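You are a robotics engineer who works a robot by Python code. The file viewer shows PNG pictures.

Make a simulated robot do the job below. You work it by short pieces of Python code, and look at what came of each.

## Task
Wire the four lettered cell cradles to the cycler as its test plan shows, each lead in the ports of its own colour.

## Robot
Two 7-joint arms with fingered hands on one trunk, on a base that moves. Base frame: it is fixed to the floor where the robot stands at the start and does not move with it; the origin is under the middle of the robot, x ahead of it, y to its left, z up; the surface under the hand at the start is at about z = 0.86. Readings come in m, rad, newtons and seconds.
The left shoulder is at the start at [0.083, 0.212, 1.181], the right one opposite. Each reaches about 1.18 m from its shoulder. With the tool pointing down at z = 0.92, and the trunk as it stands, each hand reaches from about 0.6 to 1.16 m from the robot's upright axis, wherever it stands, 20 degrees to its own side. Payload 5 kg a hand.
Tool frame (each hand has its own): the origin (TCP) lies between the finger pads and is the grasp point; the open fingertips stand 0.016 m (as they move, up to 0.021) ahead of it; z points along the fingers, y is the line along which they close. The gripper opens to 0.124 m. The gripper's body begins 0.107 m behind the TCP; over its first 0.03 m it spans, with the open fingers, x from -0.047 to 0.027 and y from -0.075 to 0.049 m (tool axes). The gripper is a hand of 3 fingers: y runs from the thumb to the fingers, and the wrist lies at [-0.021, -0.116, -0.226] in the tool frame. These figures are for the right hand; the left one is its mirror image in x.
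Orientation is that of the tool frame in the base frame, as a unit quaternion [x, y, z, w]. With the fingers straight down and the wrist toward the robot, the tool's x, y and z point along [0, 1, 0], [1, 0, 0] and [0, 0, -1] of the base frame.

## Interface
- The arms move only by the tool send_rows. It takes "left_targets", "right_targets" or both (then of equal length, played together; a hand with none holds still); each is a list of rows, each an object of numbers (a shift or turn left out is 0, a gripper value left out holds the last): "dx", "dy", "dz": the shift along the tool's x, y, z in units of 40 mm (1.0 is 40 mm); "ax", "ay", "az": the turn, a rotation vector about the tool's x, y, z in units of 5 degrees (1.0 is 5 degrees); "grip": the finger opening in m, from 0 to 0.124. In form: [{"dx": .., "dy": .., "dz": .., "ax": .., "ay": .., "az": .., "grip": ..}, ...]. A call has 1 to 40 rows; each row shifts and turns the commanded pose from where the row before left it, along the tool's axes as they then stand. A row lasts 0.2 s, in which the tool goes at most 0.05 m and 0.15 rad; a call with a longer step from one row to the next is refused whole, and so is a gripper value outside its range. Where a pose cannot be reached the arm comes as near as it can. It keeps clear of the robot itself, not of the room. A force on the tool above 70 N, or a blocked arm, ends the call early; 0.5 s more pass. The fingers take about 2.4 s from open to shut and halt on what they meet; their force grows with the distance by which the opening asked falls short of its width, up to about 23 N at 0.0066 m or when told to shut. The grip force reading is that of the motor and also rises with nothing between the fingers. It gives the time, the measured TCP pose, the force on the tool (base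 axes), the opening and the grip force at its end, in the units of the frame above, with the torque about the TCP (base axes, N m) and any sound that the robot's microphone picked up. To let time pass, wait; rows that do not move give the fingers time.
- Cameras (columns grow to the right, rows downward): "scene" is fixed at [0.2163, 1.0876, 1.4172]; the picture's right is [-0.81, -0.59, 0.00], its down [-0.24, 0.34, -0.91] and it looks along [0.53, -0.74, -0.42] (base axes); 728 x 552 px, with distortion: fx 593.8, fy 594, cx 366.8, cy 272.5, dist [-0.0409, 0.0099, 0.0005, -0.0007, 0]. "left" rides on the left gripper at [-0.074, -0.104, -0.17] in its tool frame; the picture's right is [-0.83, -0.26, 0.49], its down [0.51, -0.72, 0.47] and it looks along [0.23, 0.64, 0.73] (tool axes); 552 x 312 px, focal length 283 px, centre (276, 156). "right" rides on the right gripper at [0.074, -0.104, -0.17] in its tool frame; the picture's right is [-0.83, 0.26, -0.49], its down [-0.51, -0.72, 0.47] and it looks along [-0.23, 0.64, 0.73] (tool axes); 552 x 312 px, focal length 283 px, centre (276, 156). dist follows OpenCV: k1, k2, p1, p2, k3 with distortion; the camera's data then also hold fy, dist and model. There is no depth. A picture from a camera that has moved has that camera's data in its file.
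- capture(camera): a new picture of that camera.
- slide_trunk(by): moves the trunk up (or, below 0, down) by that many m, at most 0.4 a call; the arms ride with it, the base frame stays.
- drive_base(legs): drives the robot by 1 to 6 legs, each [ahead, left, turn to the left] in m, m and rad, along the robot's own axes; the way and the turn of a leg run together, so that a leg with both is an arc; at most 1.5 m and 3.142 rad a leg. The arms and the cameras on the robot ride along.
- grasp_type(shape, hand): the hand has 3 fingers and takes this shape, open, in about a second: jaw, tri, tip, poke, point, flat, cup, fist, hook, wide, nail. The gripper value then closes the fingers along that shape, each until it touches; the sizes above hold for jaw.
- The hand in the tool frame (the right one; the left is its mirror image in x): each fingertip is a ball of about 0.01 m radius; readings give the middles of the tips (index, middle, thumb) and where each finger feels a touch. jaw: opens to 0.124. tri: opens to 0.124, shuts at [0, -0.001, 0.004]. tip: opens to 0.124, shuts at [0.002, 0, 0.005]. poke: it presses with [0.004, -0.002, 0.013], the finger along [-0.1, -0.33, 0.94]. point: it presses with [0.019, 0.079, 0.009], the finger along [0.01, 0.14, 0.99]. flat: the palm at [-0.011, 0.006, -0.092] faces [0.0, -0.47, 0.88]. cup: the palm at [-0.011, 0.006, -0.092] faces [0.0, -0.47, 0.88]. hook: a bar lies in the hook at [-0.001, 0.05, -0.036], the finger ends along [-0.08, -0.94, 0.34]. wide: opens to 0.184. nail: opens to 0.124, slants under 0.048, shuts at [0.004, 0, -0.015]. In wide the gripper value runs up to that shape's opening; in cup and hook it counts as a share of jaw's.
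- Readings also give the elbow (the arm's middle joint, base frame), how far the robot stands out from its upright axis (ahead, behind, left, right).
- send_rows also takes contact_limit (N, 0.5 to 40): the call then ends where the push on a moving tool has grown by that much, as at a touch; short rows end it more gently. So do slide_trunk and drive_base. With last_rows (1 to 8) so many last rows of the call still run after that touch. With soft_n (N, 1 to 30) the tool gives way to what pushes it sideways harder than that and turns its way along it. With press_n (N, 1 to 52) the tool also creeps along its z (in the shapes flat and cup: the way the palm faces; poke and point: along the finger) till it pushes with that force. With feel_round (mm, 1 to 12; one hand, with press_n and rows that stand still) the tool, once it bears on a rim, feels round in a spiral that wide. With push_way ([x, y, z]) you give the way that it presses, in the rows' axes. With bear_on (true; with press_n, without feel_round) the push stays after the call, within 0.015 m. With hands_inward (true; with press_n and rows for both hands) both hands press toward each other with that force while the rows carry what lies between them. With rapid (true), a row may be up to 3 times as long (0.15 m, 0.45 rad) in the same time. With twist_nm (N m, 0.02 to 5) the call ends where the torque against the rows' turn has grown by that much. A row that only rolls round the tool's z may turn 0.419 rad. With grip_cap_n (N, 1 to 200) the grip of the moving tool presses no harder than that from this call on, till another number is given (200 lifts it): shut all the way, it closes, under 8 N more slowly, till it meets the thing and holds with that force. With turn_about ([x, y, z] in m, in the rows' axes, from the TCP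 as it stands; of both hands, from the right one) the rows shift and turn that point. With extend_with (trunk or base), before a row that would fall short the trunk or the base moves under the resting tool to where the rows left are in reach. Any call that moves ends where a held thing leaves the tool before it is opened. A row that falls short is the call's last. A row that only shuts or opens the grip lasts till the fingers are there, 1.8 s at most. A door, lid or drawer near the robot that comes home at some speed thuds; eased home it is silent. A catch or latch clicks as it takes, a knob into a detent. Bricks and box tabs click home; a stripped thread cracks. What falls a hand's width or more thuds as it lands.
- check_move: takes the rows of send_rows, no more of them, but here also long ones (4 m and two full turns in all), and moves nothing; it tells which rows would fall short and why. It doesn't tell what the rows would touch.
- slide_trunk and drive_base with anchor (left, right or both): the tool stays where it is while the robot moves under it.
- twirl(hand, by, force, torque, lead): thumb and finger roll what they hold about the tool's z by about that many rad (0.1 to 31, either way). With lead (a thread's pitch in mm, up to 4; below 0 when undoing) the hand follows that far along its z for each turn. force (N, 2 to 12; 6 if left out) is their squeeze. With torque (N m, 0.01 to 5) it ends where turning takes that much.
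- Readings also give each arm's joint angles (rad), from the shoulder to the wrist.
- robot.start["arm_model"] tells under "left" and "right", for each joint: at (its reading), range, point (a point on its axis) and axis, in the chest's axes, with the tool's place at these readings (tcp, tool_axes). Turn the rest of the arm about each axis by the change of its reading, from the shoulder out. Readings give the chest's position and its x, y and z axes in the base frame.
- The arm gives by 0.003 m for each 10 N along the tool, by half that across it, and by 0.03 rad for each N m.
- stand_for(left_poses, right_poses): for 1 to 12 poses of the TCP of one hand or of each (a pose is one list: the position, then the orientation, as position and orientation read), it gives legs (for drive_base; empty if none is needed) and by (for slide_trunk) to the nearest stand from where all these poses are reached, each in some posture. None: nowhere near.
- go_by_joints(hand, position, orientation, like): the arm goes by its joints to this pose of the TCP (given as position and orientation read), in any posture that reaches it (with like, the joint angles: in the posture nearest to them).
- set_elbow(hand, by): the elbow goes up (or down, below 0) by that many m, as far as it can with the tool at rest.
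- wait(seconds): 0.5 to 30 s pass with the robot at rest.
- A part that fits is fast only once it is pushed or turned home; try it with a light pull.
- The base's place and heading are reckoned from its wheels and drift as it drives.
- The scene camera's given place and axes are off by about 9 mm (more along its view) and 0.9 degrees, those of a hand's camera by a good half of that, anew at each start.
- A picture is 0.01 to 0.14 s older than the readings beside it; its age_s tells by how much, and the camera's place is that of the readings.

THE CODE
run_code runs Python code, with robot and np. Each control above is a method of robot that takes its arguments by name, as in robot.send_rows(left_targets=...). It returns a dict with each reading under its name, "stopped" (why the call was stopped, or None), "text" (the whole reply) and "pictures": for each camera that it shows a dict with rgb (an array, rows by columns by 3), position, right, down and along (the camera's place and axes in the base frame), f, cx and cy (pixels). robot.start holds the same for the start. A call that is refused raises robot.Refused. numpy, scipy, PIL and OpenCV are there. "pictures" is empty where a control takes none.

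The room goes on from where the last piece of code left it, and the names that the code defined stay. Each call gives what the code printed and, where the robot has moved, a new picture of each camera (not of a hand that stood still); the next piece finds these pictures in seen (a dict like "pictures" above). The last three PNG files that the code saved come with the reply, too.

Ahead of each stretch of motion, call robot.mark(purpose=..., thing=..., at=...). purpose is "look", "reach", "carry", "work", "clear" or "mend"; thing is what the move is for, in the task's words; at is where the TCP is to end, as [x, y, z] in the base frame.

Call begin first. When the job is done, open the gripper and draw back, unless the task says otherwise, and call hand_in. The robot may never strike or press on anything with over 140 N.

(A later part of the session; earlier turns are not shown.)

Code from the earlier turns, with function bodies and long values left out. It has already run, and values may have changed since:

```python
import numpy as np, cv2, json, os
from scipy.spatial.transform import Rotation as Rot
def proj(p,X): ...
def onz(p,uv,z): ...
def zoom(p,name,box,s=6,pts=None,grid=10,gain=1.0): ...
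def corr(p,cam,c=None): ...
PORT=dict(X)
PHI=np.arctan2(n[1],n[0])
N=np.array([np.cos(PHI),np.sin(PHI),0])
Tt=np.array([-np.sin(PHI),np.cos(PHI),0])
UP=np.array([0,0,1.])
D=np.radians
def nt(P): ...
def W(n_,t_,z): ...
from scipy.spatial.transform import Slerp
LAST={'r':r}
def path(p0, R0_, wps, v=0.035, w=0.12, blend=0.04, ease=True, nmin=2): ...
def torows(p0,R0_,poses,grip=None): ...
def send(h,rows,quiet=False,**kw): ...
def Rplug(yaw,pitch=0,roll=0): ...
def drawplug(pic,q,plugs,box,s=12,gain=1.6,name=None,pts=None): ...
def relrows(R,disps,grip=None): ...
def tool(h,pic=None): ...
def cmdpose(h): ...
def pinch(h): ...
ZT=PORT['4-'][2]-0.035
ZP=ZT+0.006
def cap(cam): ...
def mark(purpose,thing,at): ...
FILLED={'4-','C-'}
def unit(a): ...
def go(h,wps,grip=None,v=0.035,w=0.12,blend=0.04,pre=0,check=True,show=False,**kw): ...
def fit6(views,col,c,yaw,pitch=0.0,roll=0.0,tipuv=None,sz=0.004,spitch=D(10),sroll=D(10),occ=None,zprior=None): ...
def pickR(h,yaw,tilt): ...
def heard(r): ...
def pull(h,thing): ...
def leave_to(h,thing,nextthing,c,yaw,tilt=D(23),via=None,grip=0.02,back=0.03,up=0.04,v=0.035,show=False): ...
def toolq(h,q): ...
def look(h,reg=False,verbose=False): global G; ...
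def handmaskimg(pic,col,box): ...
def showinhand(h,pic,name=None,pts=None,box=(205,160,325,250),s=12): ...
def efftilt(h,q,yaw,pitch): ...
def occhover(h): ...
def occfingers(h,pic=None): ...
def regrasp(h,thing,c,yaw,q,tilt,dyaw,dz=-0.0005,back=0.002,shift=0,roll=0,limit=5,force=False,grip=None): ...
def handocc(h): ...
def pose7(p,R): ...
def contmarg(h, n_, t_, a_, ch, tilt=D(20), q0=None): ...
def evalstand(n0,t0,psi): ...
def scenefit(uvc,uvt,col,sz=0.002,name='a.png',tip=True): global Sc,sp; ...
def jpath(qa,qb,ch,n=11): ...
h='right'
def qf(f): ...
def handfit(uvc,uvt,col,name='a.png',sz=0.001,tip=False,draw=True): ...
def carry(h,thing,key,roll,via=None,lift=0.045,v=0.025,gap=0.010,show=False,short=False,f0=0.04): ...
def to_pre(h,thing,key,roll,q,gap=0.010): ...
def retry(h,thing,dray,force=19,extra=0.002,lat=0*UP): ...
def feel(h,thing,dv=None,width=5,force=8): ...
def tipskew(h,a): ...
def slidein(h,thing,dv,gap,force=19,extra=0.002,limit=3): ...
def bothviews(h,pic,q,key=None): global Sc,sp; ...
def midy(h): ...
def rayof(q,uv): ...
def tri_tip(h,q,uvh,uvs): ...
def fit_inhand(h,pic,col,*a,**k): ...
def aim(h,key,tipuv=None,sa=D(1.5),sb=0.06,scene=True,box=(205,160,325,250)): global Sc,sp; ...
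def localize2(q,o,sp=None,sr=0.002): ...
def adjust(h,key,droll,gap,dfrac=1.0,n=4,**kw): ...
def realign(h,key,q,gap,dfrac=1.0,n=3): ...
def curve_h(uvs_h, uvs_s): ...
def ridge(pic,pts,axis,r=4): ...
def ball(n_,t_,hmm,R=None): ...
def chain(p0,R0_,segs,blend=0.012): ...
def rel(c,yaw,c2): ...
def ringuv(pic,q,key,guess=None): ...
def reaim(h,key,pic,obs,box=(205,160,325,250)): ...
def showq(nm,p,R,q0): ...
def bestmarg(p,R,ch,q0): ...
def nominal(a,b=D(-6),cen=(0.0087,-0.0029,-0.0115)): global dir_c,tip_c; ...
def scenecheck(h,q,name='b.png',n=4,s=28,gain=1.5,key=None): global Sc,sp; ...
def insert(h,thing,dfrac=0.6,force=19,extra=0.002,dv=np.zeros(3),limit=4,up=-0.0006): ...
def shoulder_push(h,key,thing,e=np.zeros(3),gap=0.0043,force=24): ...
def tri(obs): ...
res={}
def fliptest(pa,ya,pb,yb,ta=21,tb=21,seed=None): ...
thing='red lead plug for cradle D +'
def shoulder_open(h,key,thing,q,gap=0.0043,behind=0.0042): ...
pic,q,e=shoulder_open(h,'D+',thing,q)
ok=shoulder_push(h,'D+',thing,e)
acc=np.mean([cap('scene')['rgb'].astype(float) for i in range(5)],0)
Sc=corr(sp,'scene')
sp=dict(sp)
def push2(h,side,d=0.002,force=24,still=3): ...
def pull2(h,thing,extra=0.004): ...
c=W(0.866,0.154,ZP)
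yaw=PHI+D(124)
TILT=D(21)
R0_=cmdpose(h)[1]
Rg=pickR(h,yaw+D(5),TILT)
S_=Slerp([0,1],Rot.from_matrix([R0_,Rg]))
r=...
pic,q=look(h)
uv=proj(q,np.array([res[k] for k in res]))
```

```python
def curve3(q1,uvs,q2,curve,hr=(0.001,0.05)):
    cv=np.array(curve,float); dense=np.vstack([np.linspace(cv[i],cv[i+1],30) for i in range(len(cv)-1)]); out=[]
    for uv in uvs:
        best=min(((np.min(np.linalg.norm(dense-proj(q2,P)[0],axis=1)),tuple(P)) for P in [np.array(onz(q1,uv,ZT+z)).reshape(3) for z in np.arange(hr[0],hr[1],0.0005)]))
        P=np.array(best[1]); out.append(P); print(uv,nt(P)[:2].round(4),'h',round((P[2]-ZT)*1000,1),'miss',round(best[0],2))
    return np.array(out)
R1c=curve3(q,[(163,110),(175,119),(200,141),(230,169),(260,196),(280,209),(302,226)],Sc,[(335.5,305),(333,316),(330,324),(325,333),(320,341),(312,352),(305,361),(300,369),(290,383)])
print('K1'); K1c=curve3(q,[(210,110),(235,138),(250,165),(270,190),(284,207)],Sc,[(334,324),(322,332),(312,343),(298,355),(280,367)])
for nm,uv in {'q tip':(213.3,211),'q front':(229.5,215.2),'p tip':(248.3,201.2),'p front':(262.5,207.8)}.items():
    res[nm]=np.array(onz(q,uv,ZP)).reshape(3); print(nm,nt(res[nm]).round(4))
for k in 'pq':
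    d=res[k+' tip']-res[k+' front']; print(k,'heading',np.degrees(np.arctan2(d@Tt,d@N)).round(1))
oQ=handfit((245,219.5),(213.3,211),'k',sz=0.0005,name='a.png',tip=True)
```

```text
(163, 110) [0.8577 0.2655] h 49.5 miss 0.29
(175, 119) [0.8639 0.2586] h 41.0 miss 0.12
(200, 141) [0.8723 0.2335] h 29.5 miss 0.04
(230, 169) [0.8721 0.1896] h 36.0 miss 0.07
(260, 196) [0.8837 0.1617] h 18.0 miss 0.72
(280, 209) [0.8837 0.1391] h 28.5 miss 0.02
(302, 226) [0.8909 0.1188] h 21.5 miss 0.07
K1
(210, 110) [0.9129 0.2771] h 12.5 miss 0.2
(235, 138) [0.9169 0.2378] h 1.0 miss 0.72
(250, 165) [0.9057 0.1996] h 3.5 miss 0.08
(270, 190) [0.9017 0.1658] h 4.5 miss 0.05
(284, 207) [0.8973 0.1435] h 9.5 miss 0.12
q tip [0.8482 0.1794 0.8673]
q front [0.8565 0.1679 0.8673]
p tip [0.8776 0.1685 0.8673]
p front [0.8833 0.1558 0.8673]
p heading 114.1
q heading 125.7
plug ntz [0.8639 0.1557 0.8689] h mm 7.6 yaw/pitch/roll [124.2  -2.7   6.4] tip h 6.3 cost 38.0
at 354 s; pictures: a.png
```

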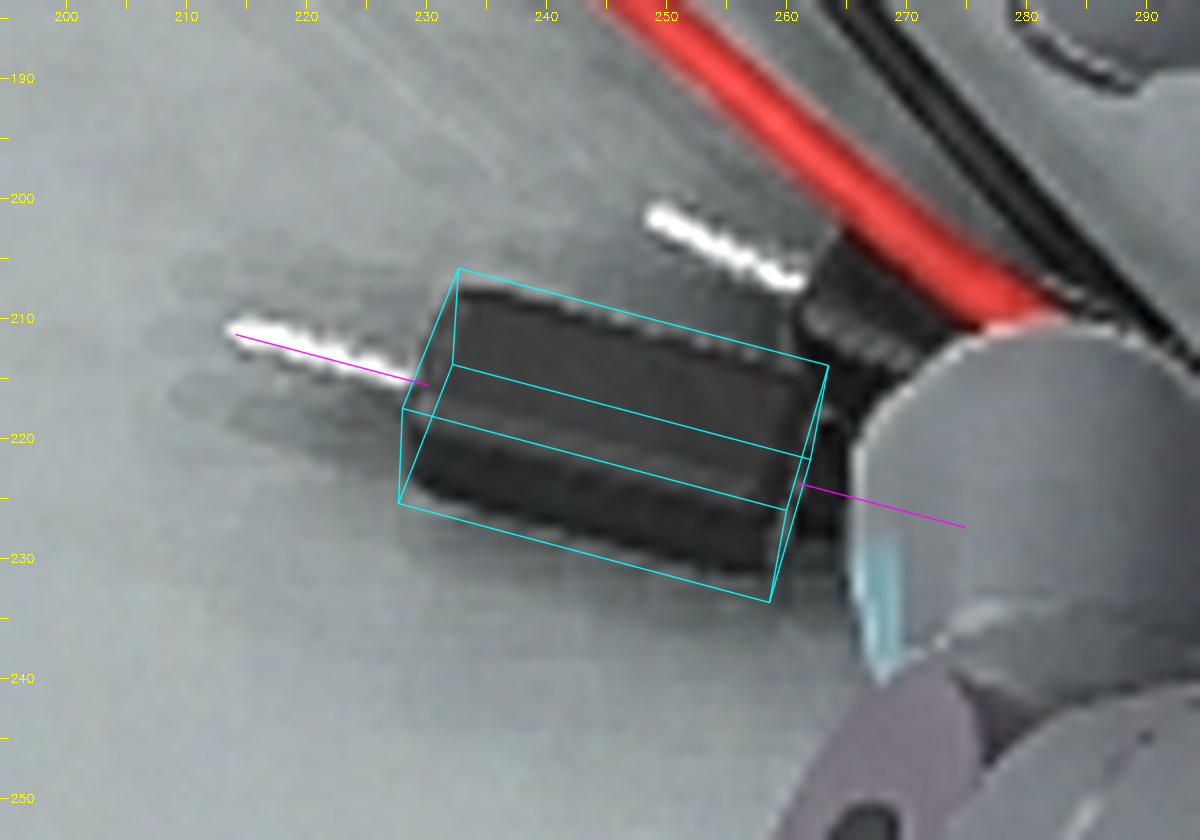

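```python
c=W(0.8641,0.1560,ZT+0.0066); yaw=PHI+D(125); pd=unit(yaw); rt=unit(yaw-np.pi/2)
thing='black lead for cradle B, outer plug'
p0,R0_=toolq(h,q); Rg=pickR(h,yaw+D(6),TILT); tgt=c+0.0105*pd-Rg@pinch(h)+0.0002*UP-0.001*rt
wps=[(tgt-0.016*rt+0.008*pd+0.036*UP,Rg),(tgt-0.013*rt+0.008*pd+0.016*UP,Rg),(tgt+0.003*pd+0.012*UP,Rg),(tgt,Rg)]
ps=path(p0,R0_,wps,v=0.007,blend=0.006,ease=False); print(len(ps))
mark('reach',thing,tgt); off=p0-tool(h)[0]
r=send(h,torows(p0,R0_,ps)+[{}],contact_limit=5,quiet=True)
print('descent:',r['stopped'] and 'stopped','err mm',(nt(tool(h)[0]+off-tgt)*1000).round(1),'F',nt(r[h+'_force']).round(1),'touch',r.get(h+'_touch'))
pic,q=look(h); zoom(pic,'a.png',(200,130,340,270),9,gain=1.8)
sp=cap('scene'); zoom(sp,'b.png',(280,280,390,370),12,gain=1.9)
```

```text
14
descent: None err mm [0.7 1.3 1.2] F [-1.2 -0.1  0.7] touch None
ports ['B-', 'BT'] cam corr ntz [ 1.9 -0.2  0. ] rot [-0.  -0.1 -0.3] rms 0.06
at 358 s; pictures: scene, right, a.png, b.png
```

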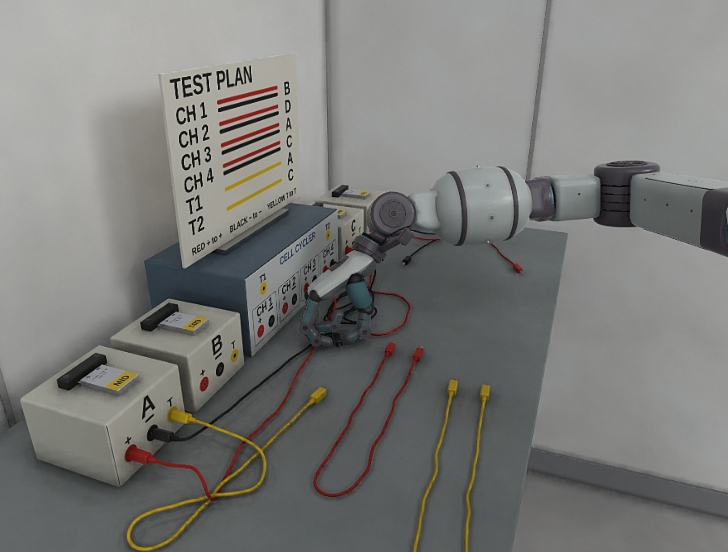

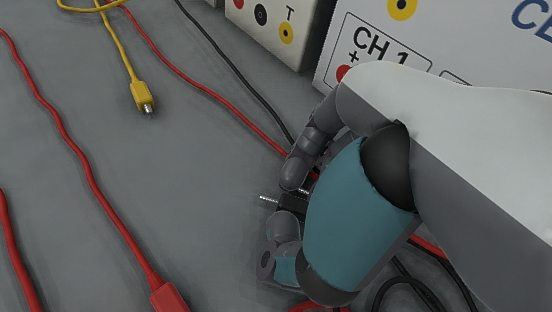

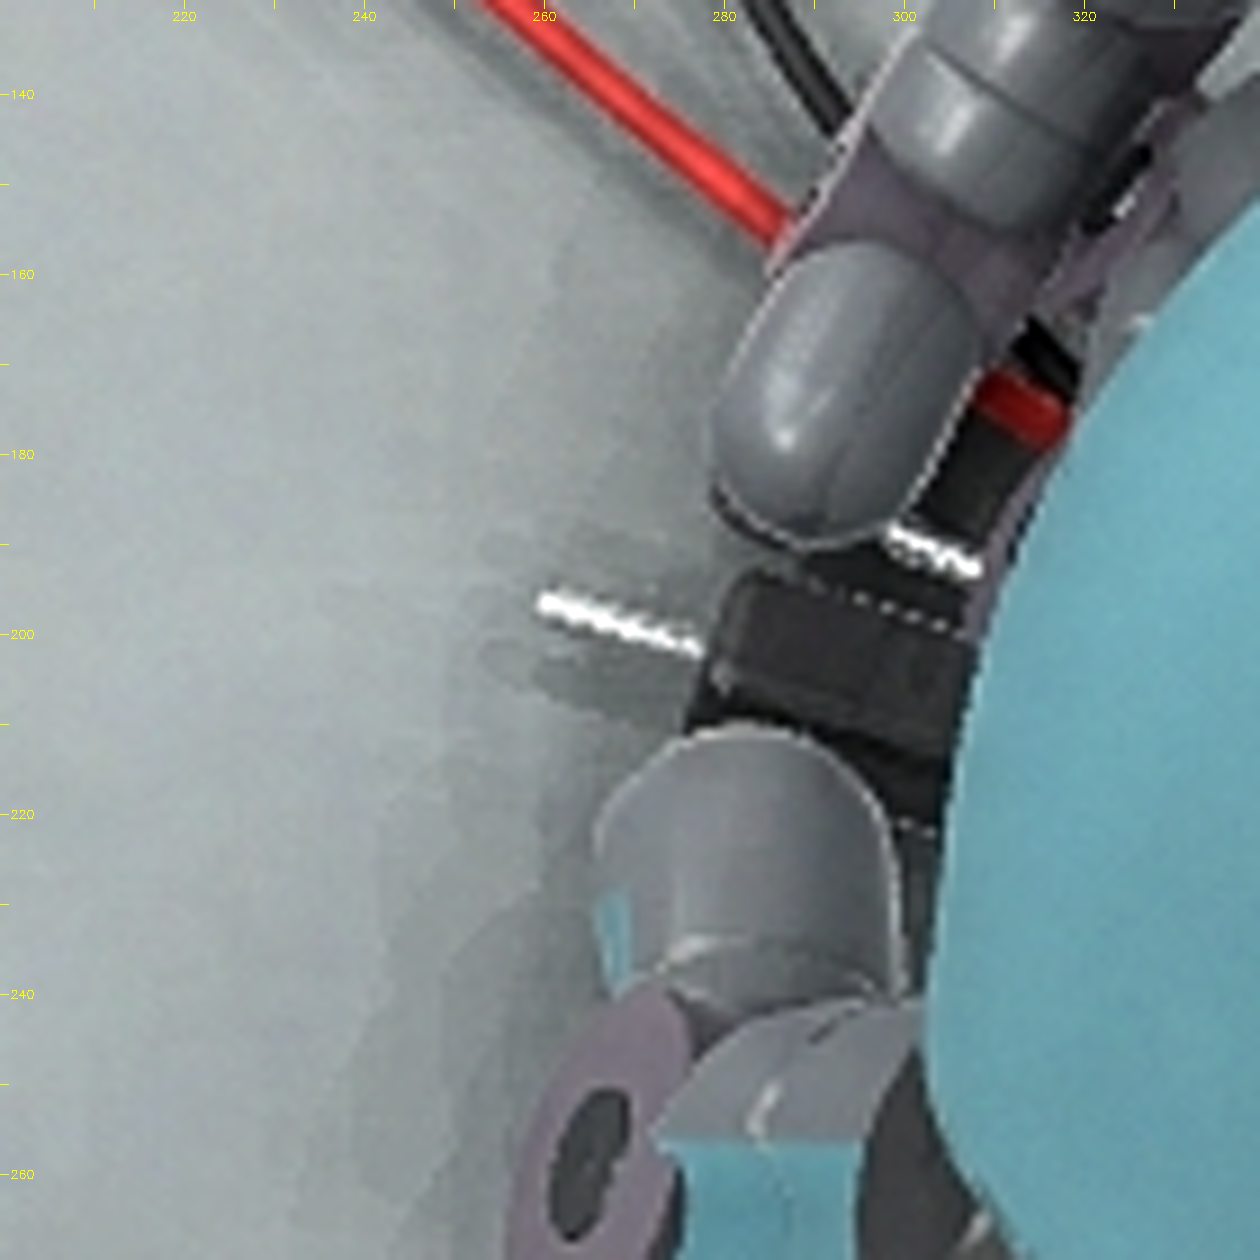

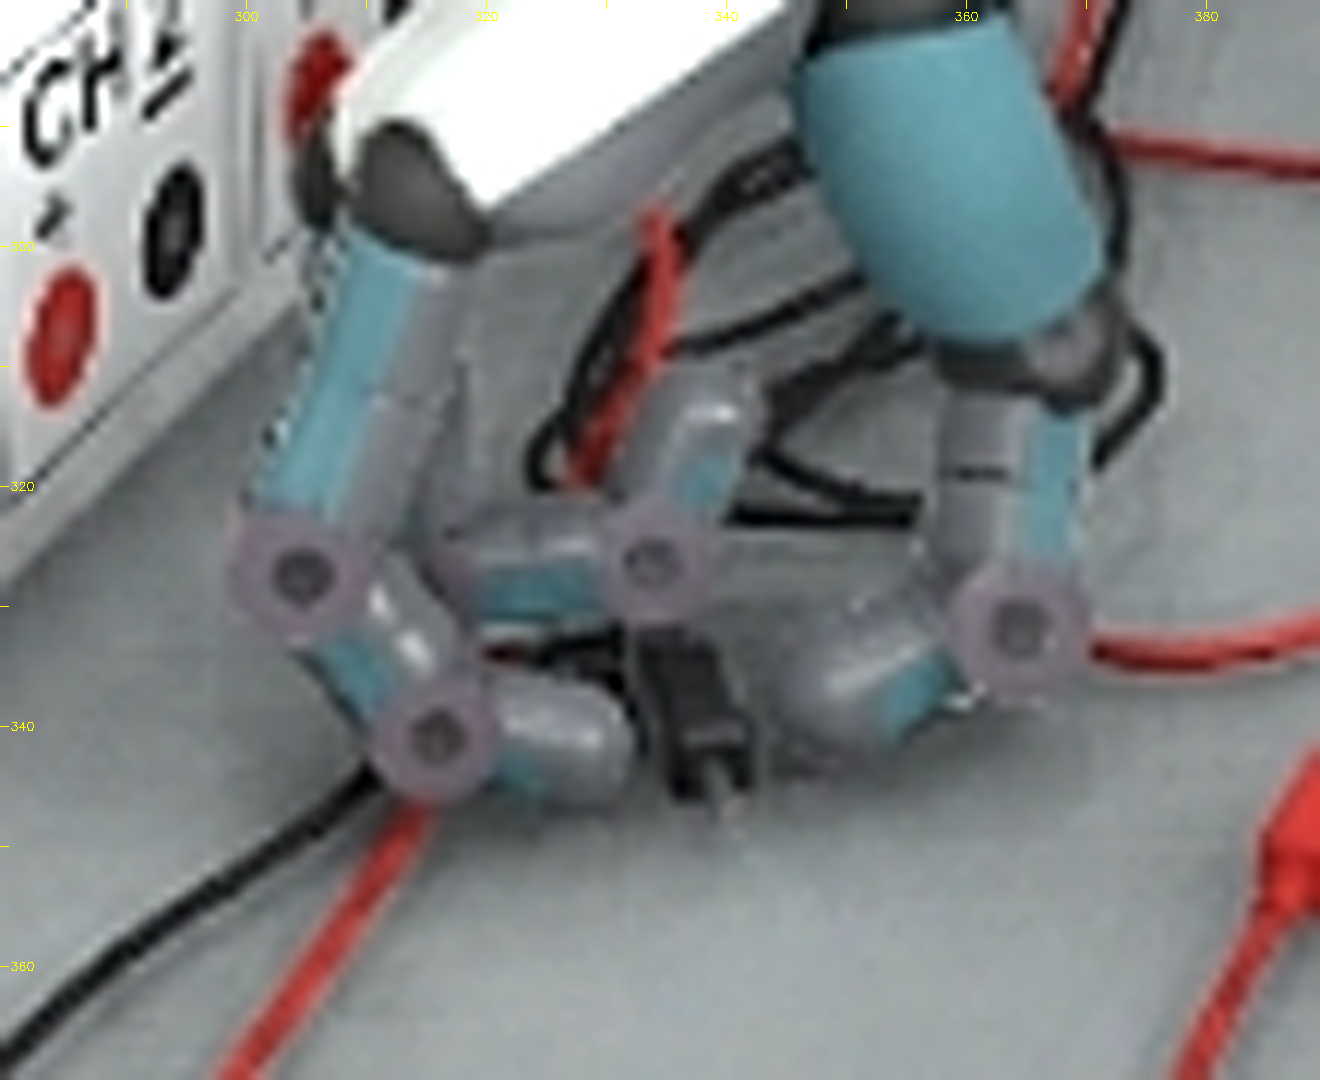

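```python
r=send(h,[{'grip':0.0},{}],grip_cap_n=15,quiet=True)
print('closed: w',r[h+'_grip_width'],'gf',r[h+'_grasp_force'],'F',nt(r[h+'_mean force']).round(1),'touch',r.get(h+'_touch'))
p0,R0_=cmdpose(h); pin0=p0+R0_@pinch(h)
R1_=pickR(h,PHI+D(112),TILT); end=W(0.818,0.232,pin0[2]+0.001)-R1_@pinch(h)
mark('carry',thing+', drawn out of the tangle',end)
if r[h+'_grip_width']>0.004:
    r=go(h,[(p0+0.035*pd+0.004*UP,R0_),(end+0.003*UP-0.012*unit(PHI+D(112)),R1_),(end,R1_)],v=0.008,w=0.06,blend=0.02,contact_limit=8,grip_cap_n=200)
pic,q=look(h); zoom(pic,'a.png',(200,130,340,270),8,gain=1.8)
sp=cap('scene'); zoom(sp,'b.png',(280,270,400,390),10,gain=1.9)
```

```text
closed: w 0.0072 gf 6.7 F [-0.2  0.2  0.2] touch [[0.0054, 0.0047, -0.0138], None, [0.0038, -0.0071, -0.0163]]
t 365.3 stop: None | ntz [0.8181 0.2322 0.8565] F ntz [ 0.9 -0.7 -0.5] M [0.02, -0.03, -0.02] w 0.0067 gf 9.8
   q [1.78, 1.131, -1.422, 2.007, 1.288, -0.761, 0.684] elbow [ 0.39 -0.19  1.1 ] tips [[0.0066, 0.0118, -0.0142], [-0.0126, -0.0031, -0.0712], [0.0019, -0.0166, -0.0171]]
   > right_touch: [[0.0055, 0.0051, -0.0149], -, [0.0026, -0.0077, -0.0157]]
   > right joints allow a turn about the tool's z of: [2.443, -3.316]
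ports ['B-', 'BT'] cam corr ntz [ 1.1 -0.4 -0. ] rot [-0.2  0.2 -0.2] rms 0.09
at 367 s; pictures: scene, right, a.png, b.png
```

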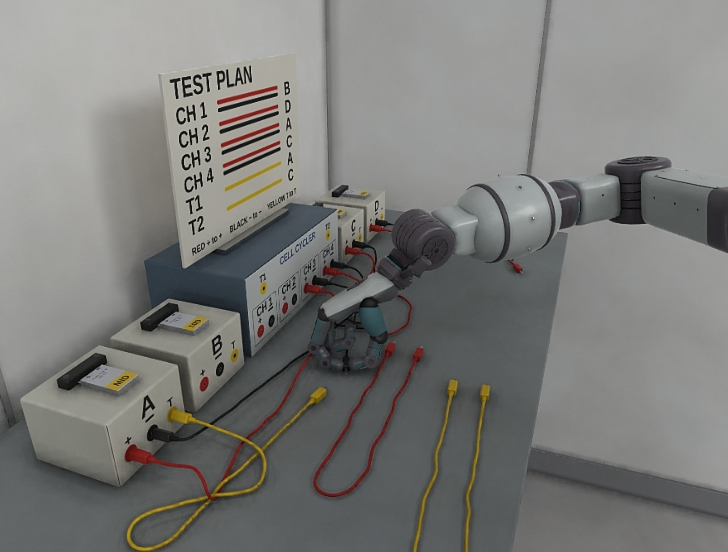

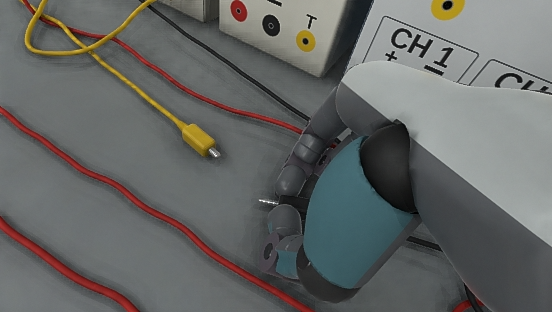

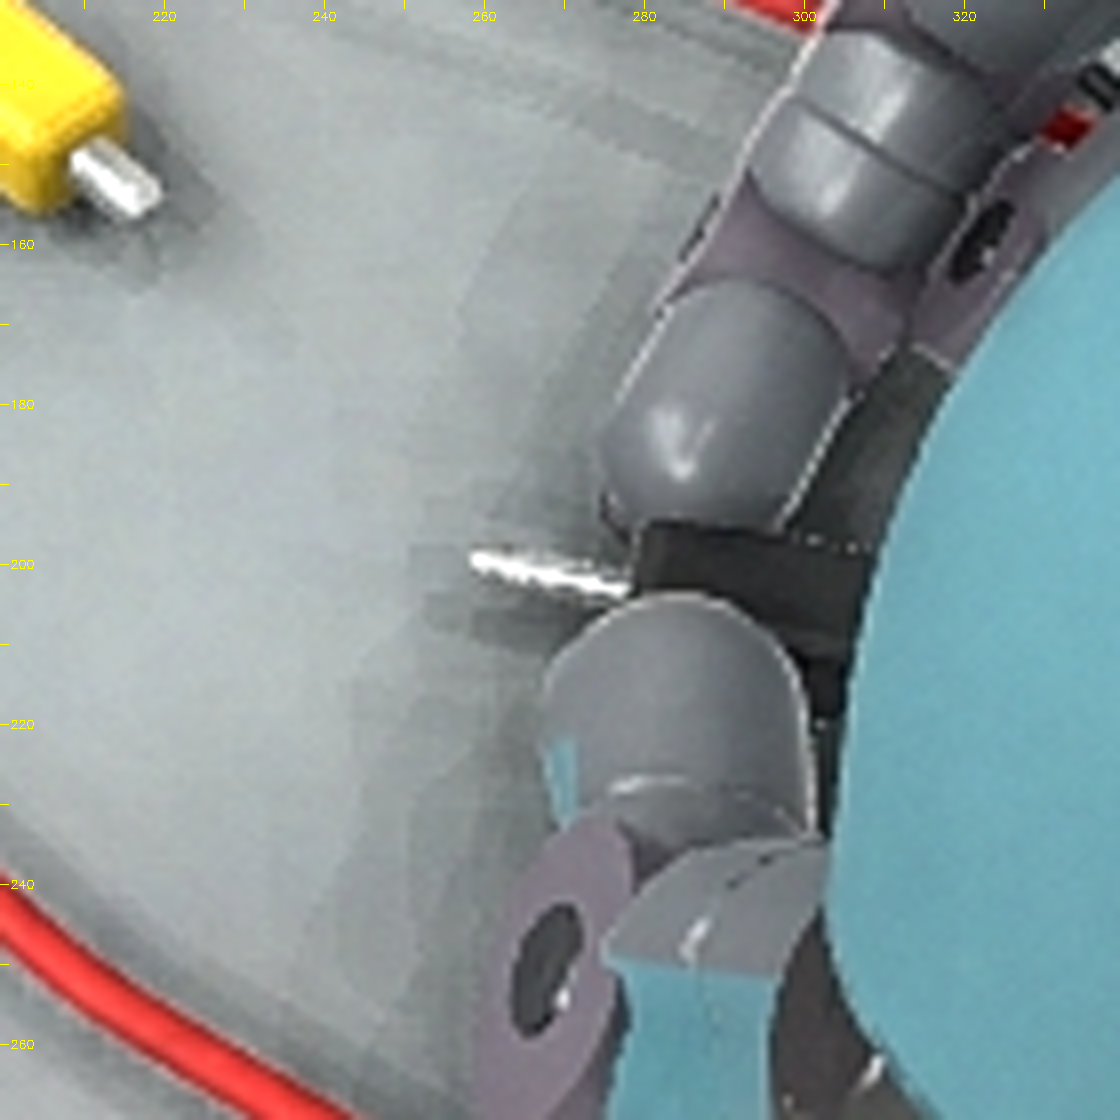

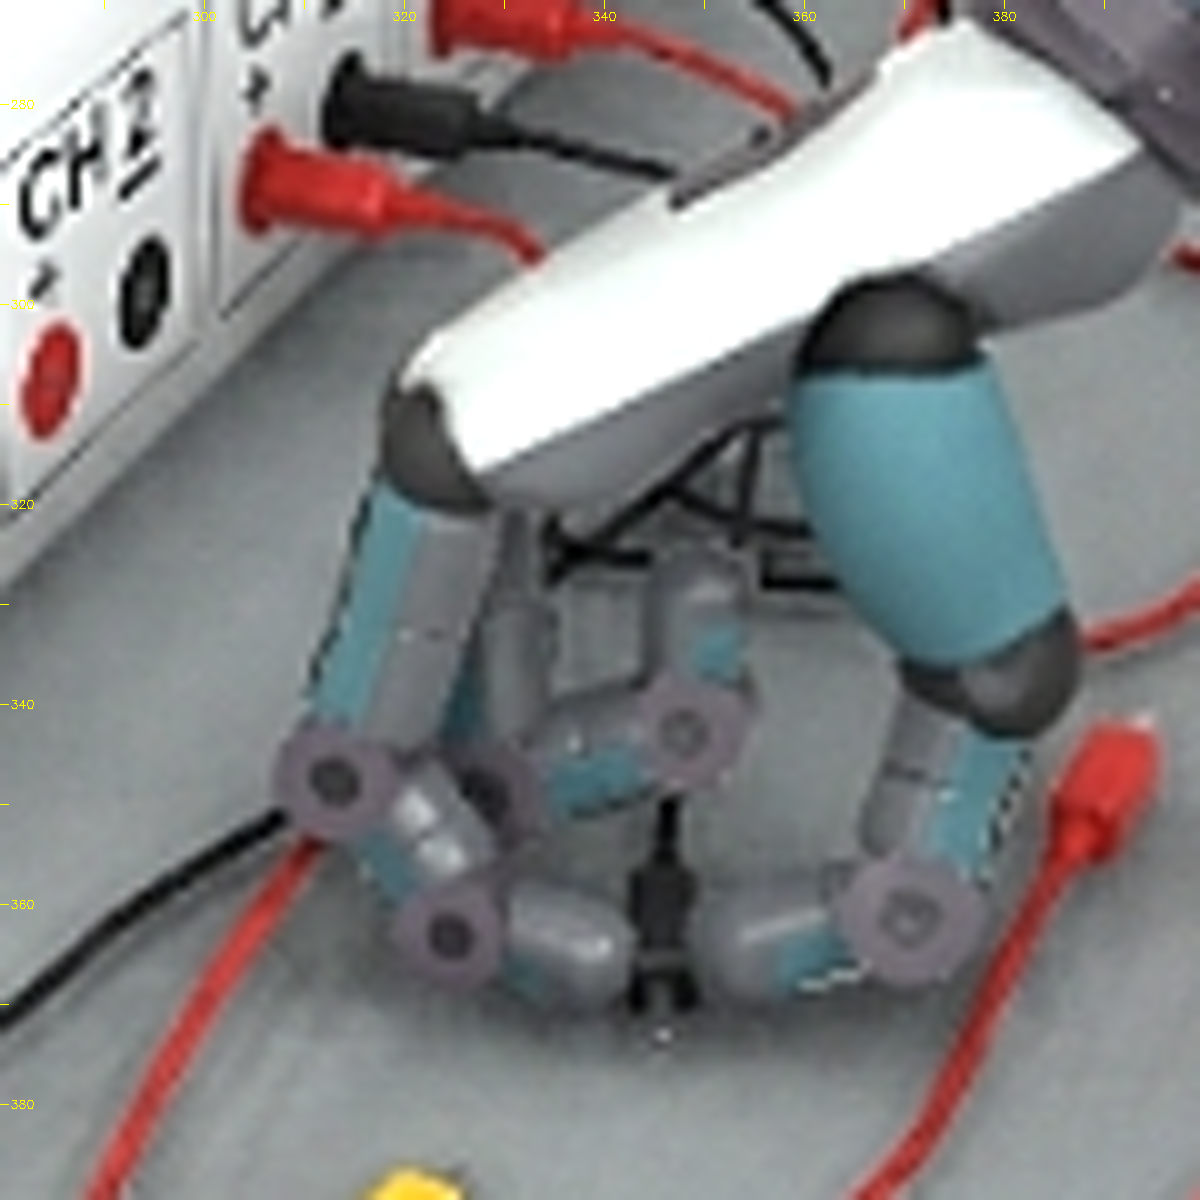

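```python
p0,R0_=cmdpose(h)
c=W(0.889,0.143,ZP); yaw=PHI+D(113); Rg=pickR(h,yaw,TILT); tgt=c-Rg@pinch(h); hov=tgt-0.024*unit(yaw)+0.058*UP+0.006*unit(yaw+np.pi/2)
mark('reach','black lead plug for cradle B -',tgt)
ps=[(p0-0.0008*UP,R0_),(p0-0.0008*UP,R0_)]+path(p0,R0_,[(p0+0.055*UP-0.01*unit(yaw),R0_),(hov,Rg)],v=0.025,w=0.1,blend=0.02)
r=send(h,torows(p0,R0_,ps,[0.02]+[None]*(len(ps)-1)))
pic,q=look(h); zoom(pic,'a.png',(130,110,330,290),7,gain=1.8)
sp=cap('scene'); zoom(sp,'b.png',(280,270,400,390),10,gain=1.9)
```

```text
t 371.0 stop: None | ntz [0.8944 0.1178 0.9124] F ntz [ 1.1 -0.1 -0.2] M [0.0, 0.01, -0.02] w 0.0194 gf 0.0
   q [1.833, 1.131, -1.332, 1.707, 1.667, -0.859, 0.243] elbow [ 0.39 -0.19  1.12] tips [[0.0048, 0.0205, -0.0144], [-0.0136, -0.0036, -0.0577], [0.0019, -0.0205, -0.0167]]
   > right joints allow a turn about the tool's z of: [2.967, -2.967]
ports ['B+', 'B-', 'BT', 'T1', '1+', '1-'] cam corr ntz [0.1 1.2 0.1] rot [ 0.1 -0.1 -0.1] rms 0.05
at 371 s; pictures: scene, right, a.png, b.png
```

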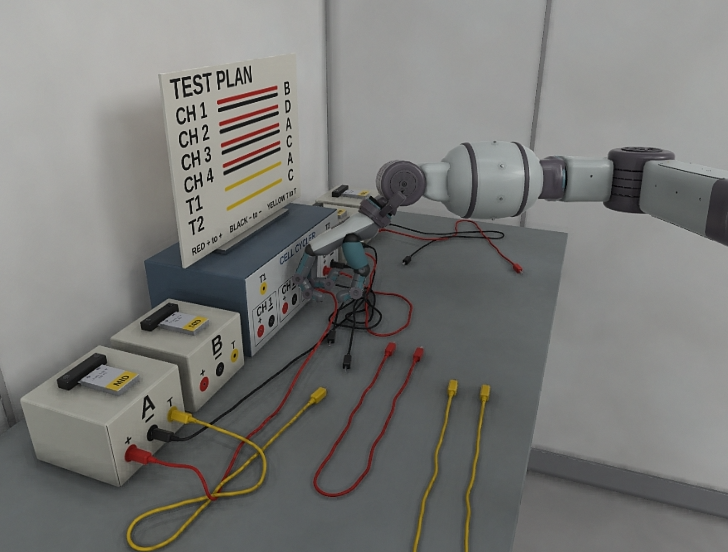

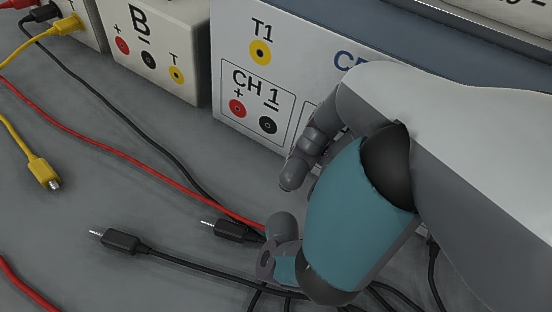

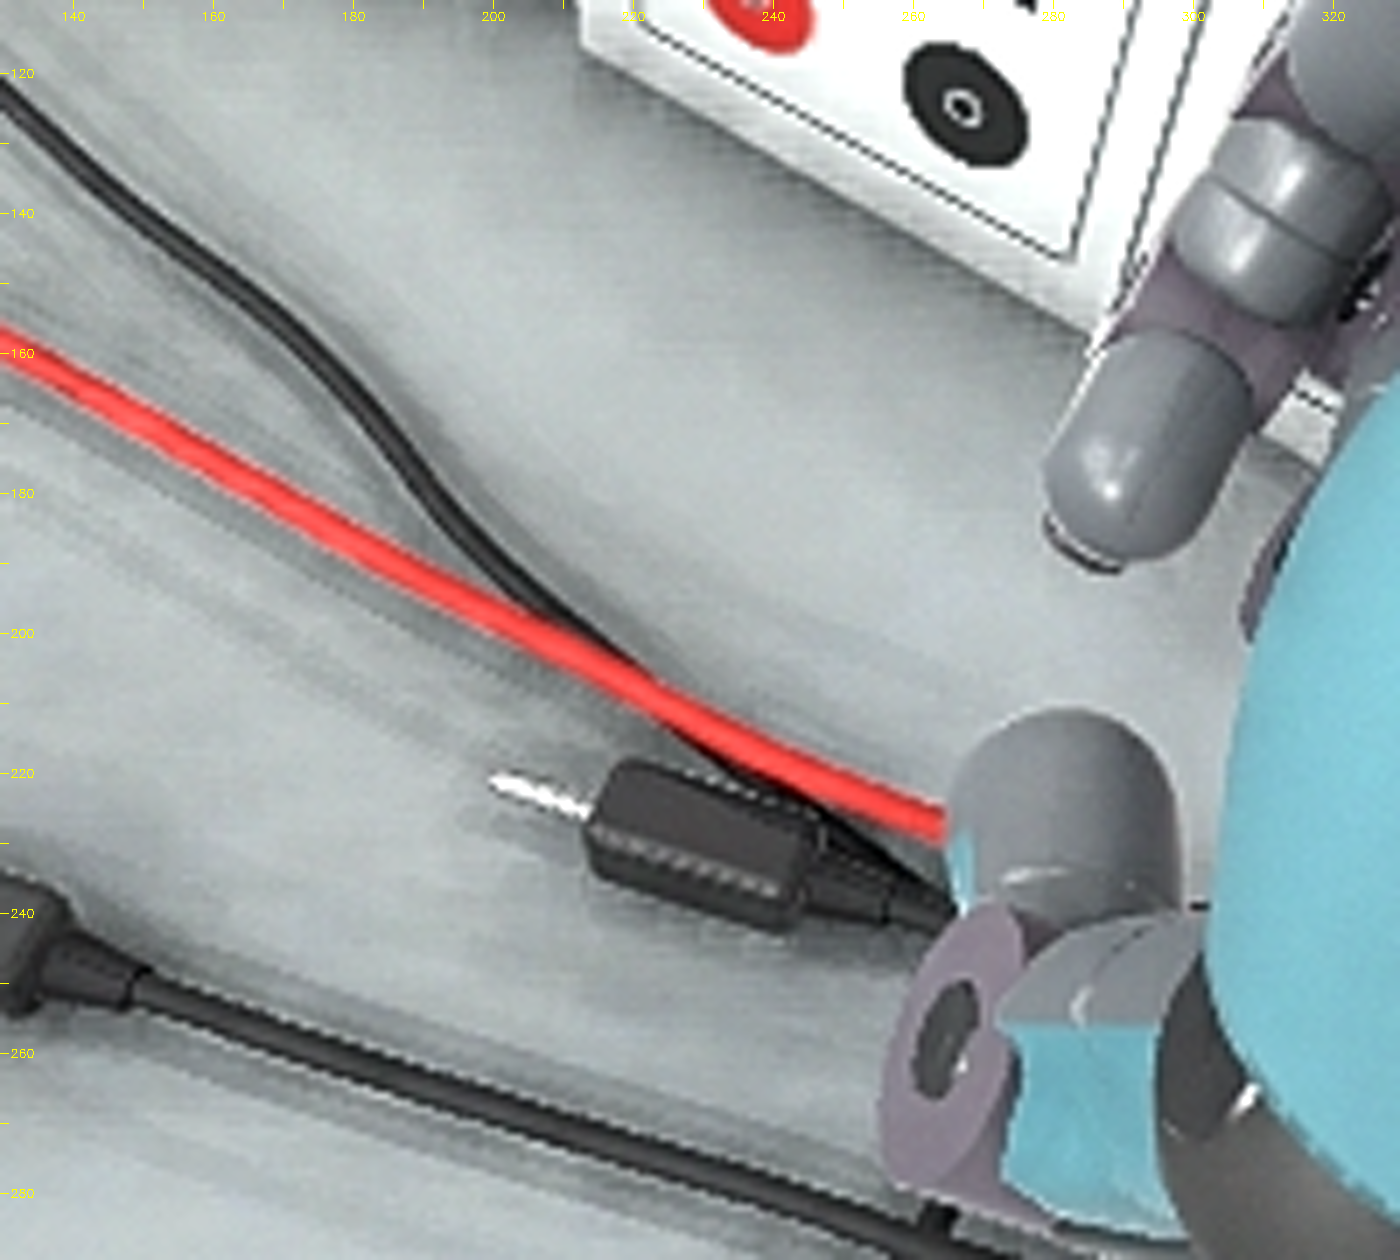

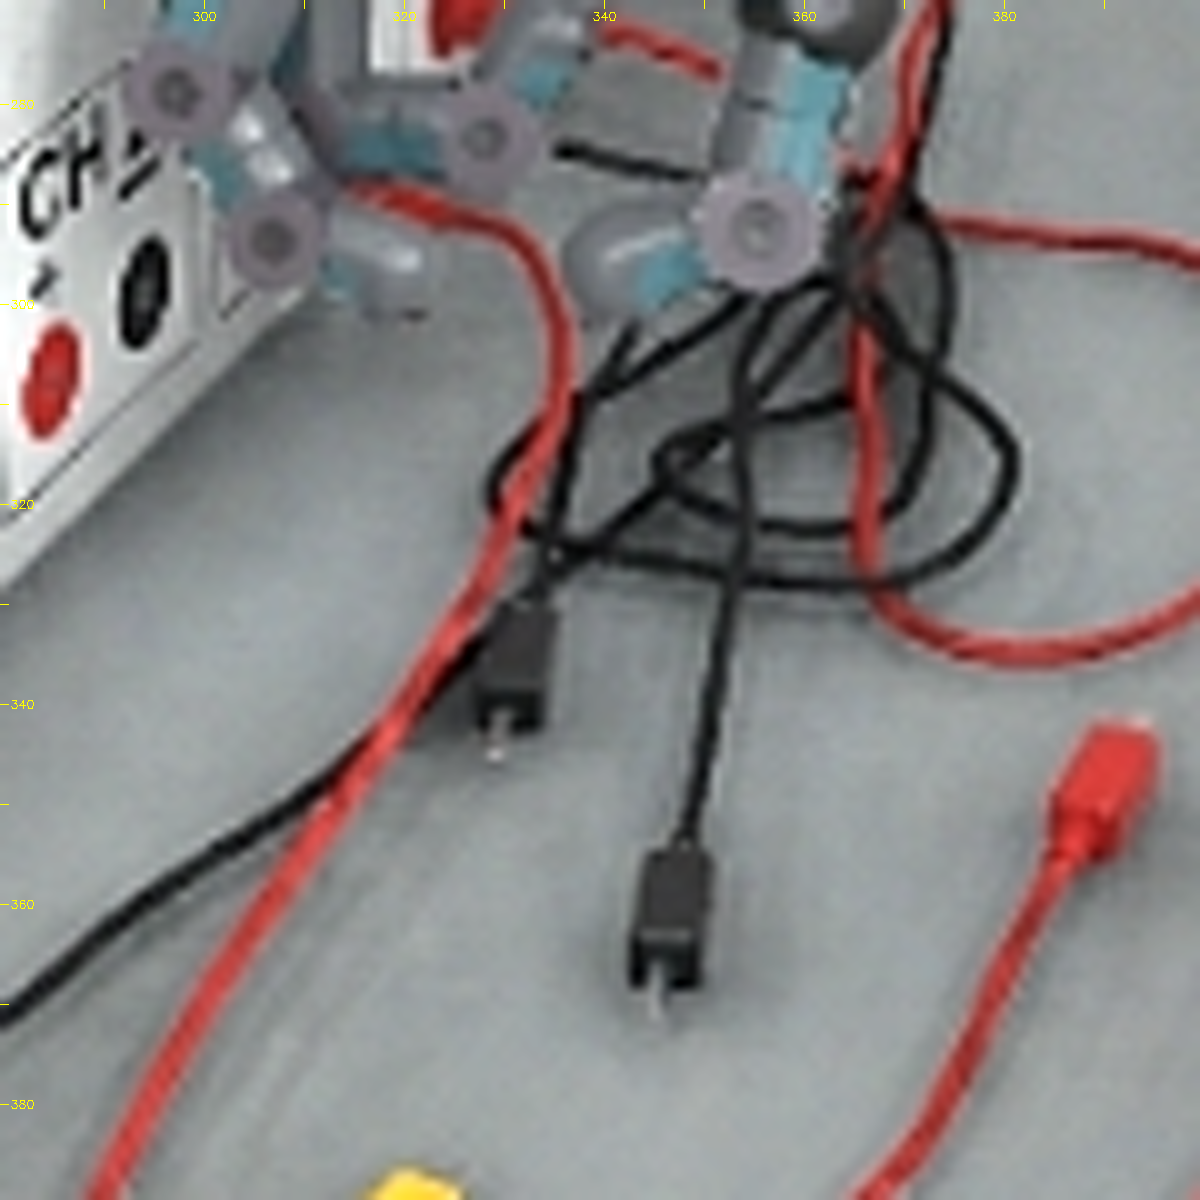

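```python
Sc=corr(sp,'scene')
for nm,uv,us in [('p tip',(199.3,220.8),(329,345.5)),('p front',(214,225.5),(329.8,341.3)),('p rear',(244,236),(333,330.3)),('q tip',(87.5,231),(345.3,371.8))]:
    P,e_=tri([(q,np.array(uv,float)),(Sc,np.array(us,float))]); res[nm]=np.array(onz(q,uv,ZP)).reshape(3); print(nm,nt(res[nm]).round(4),'tri',nt(P).round(4),'h',round((P[2]-ZT)*1000,1),e_)
d=res['p tip']-res['p rear']; yaw=np.arctan2(d[1],d[0]); c=res['p front']-0.0135*unit(yaw); print(np.degrees(yaw-PHI),nt(c))
oP=fit6([(pic,q),(sp,Sc)],'k',c,yaw,tipuv={0:np.array([199.3,220.8])},sz=0.002,occ=occfingers(h),spitch=D(5),sroll=D(5))
drawplug(pic,q,[(oP[0],Rplug(*oP[1:]))],(180,195,280,265),12,name='a.png')
for uv in [(262,238),(248,229),(236,220),(220,206),(205,194),(190,179)]:
    print('K1',uv,[rel(c,yaw,np.array(onz(q,uv,ZT+z)).reshape(3)) for z in (0.002,0.008)])
for uv in [(262,227),(240,218),(220,207),(200,198)]:
    print('R1',uv,[rel(c,yaw,np.array(onz(q,uv,ZT+z)).reshape(3)) for z in (0.018,0.028)])
```

```text
p tip [0.87   0.1779 0.8673] tri [0.8702 0.178  0.8668] h 5.6 [[-0.0, 0.0], [-0.0, -0.0]]
p front [0.8738 0.165  0.8673] tri [0.8741 0.1651 0.8671] h 5.8 [[0.1, -0.2], [0.1, 0.0]]
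p rear [0.8808 0.1385 0.8673] tri [0.8793 0.1375 0.8732] h 11.9 [[0.3, -0.8], [0.3, 0.2]]
q tip [0.8135 0.2421 0.8673] tri [0.8133 0.2424 0.8667] h 5.5 [[-0.2, 0.3], [-0.1, -0.0]]
105.31657526135676 [0.8774 0.152  0.8673]
plug ntz [0.8783 0.1504 0.8691] h mm 7.8 yaw/pitch/roll [106.6  -7.4  16.6] tip h 4.2 cost 105.5
K1 (262, 238) ['along -29 left -5', 'along -29 left -2']
K1 (248, 229) ['along -15 left -9', 'along -15 left -6']
K1 (236, 220) ['along -2 left -13', 'along -3 left -10']
K1 (220, 206) ['along 17 left -21', 'along 16 left -18']
K1 (205, 194) ['along 35 left -28', 'along 33 left -25']
K1 (190, 179) ['along 55 left -38', 'along 53 left -35']
R1 (262, 227) ['along -26 left -7', 'along -27 left -2']
R1 (240, 218) ['along -6 left -8', 'along -8 left -4']
R1 (220, 207) ['along 13 left -12', 'along 11 left -7']
R1 (200, 198) ['along 32 left -14', 'along 29 left -9']
at 371 s; pictures: a.png
```

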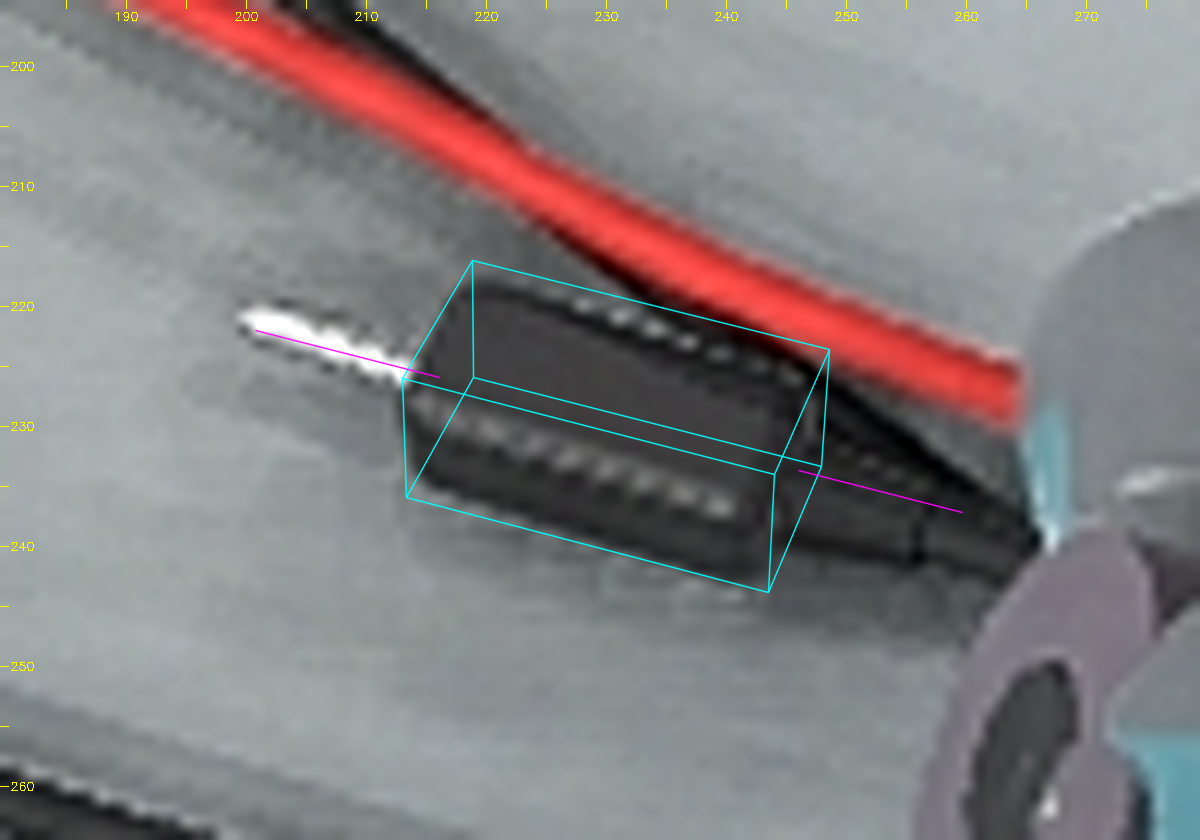

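```python
c=W(0.8772,0.1520,ZT+0.0068); yaw=PHI+D(105.5); pd=unit(yaw); rt=unit(yaw-np.pi/2)
thing='black lead plug for cradle B -'
p0,R0_=toolq(h,q); Rg=pickR(h,yaw+D(3),TILT); tgt=c+0.0075*pd-Rg@pinch(h)-0.0002*UP-0.0015*rt
wps=[(tgt-0.02*rt+0.018*pd+0.036*UP,Rg),(tgt-0.019*rt+0.018*pd+0.011*UP,Rg),(tgt-0.006*rt+0.018*pd+0.002*UP,Rg),(tgt-0.001*rt+0.008*pd+0.0008*UP,Rg),(tgt,Rg)]
ps=path(p0,R0_,wps,v=0.007,blend=0.005,ease=False); print(len(ps))
mark('reach',thing,tgt); off=p0-tool(h)[0]
r=send(h,torows(p0,R0_,ps)+[{}],contact_limit=5,quiet=True)
print('descent:',r['stopped'] and 'stopped','err mm',(nt(tool(h)[0]+off-tgt)*1000).round(1),'F',nt(r[h+'_force']).round(1),'touch',r.get(h+'_touch'))
pic,q=look(h); zoom(pic,'a.png',(200,130,340,270),9,gain=1.8)
sp=cap('scene'); zoom(sp,'b.png',(280,280,390,370),12,gain=1.9)
```

```text
19
descent: stopped err mm [-12.5  16.1   3.3] F [-0.6 -1.6  2.6] touch None
ports ['B-', 'BT', '1+'] cam corr ntz [0.8 0.2 0. ] rot [ 0.4 -0.2 -0.2] rms 0.03
at 376 s; pictures: scene, right, a.png, b.png
```

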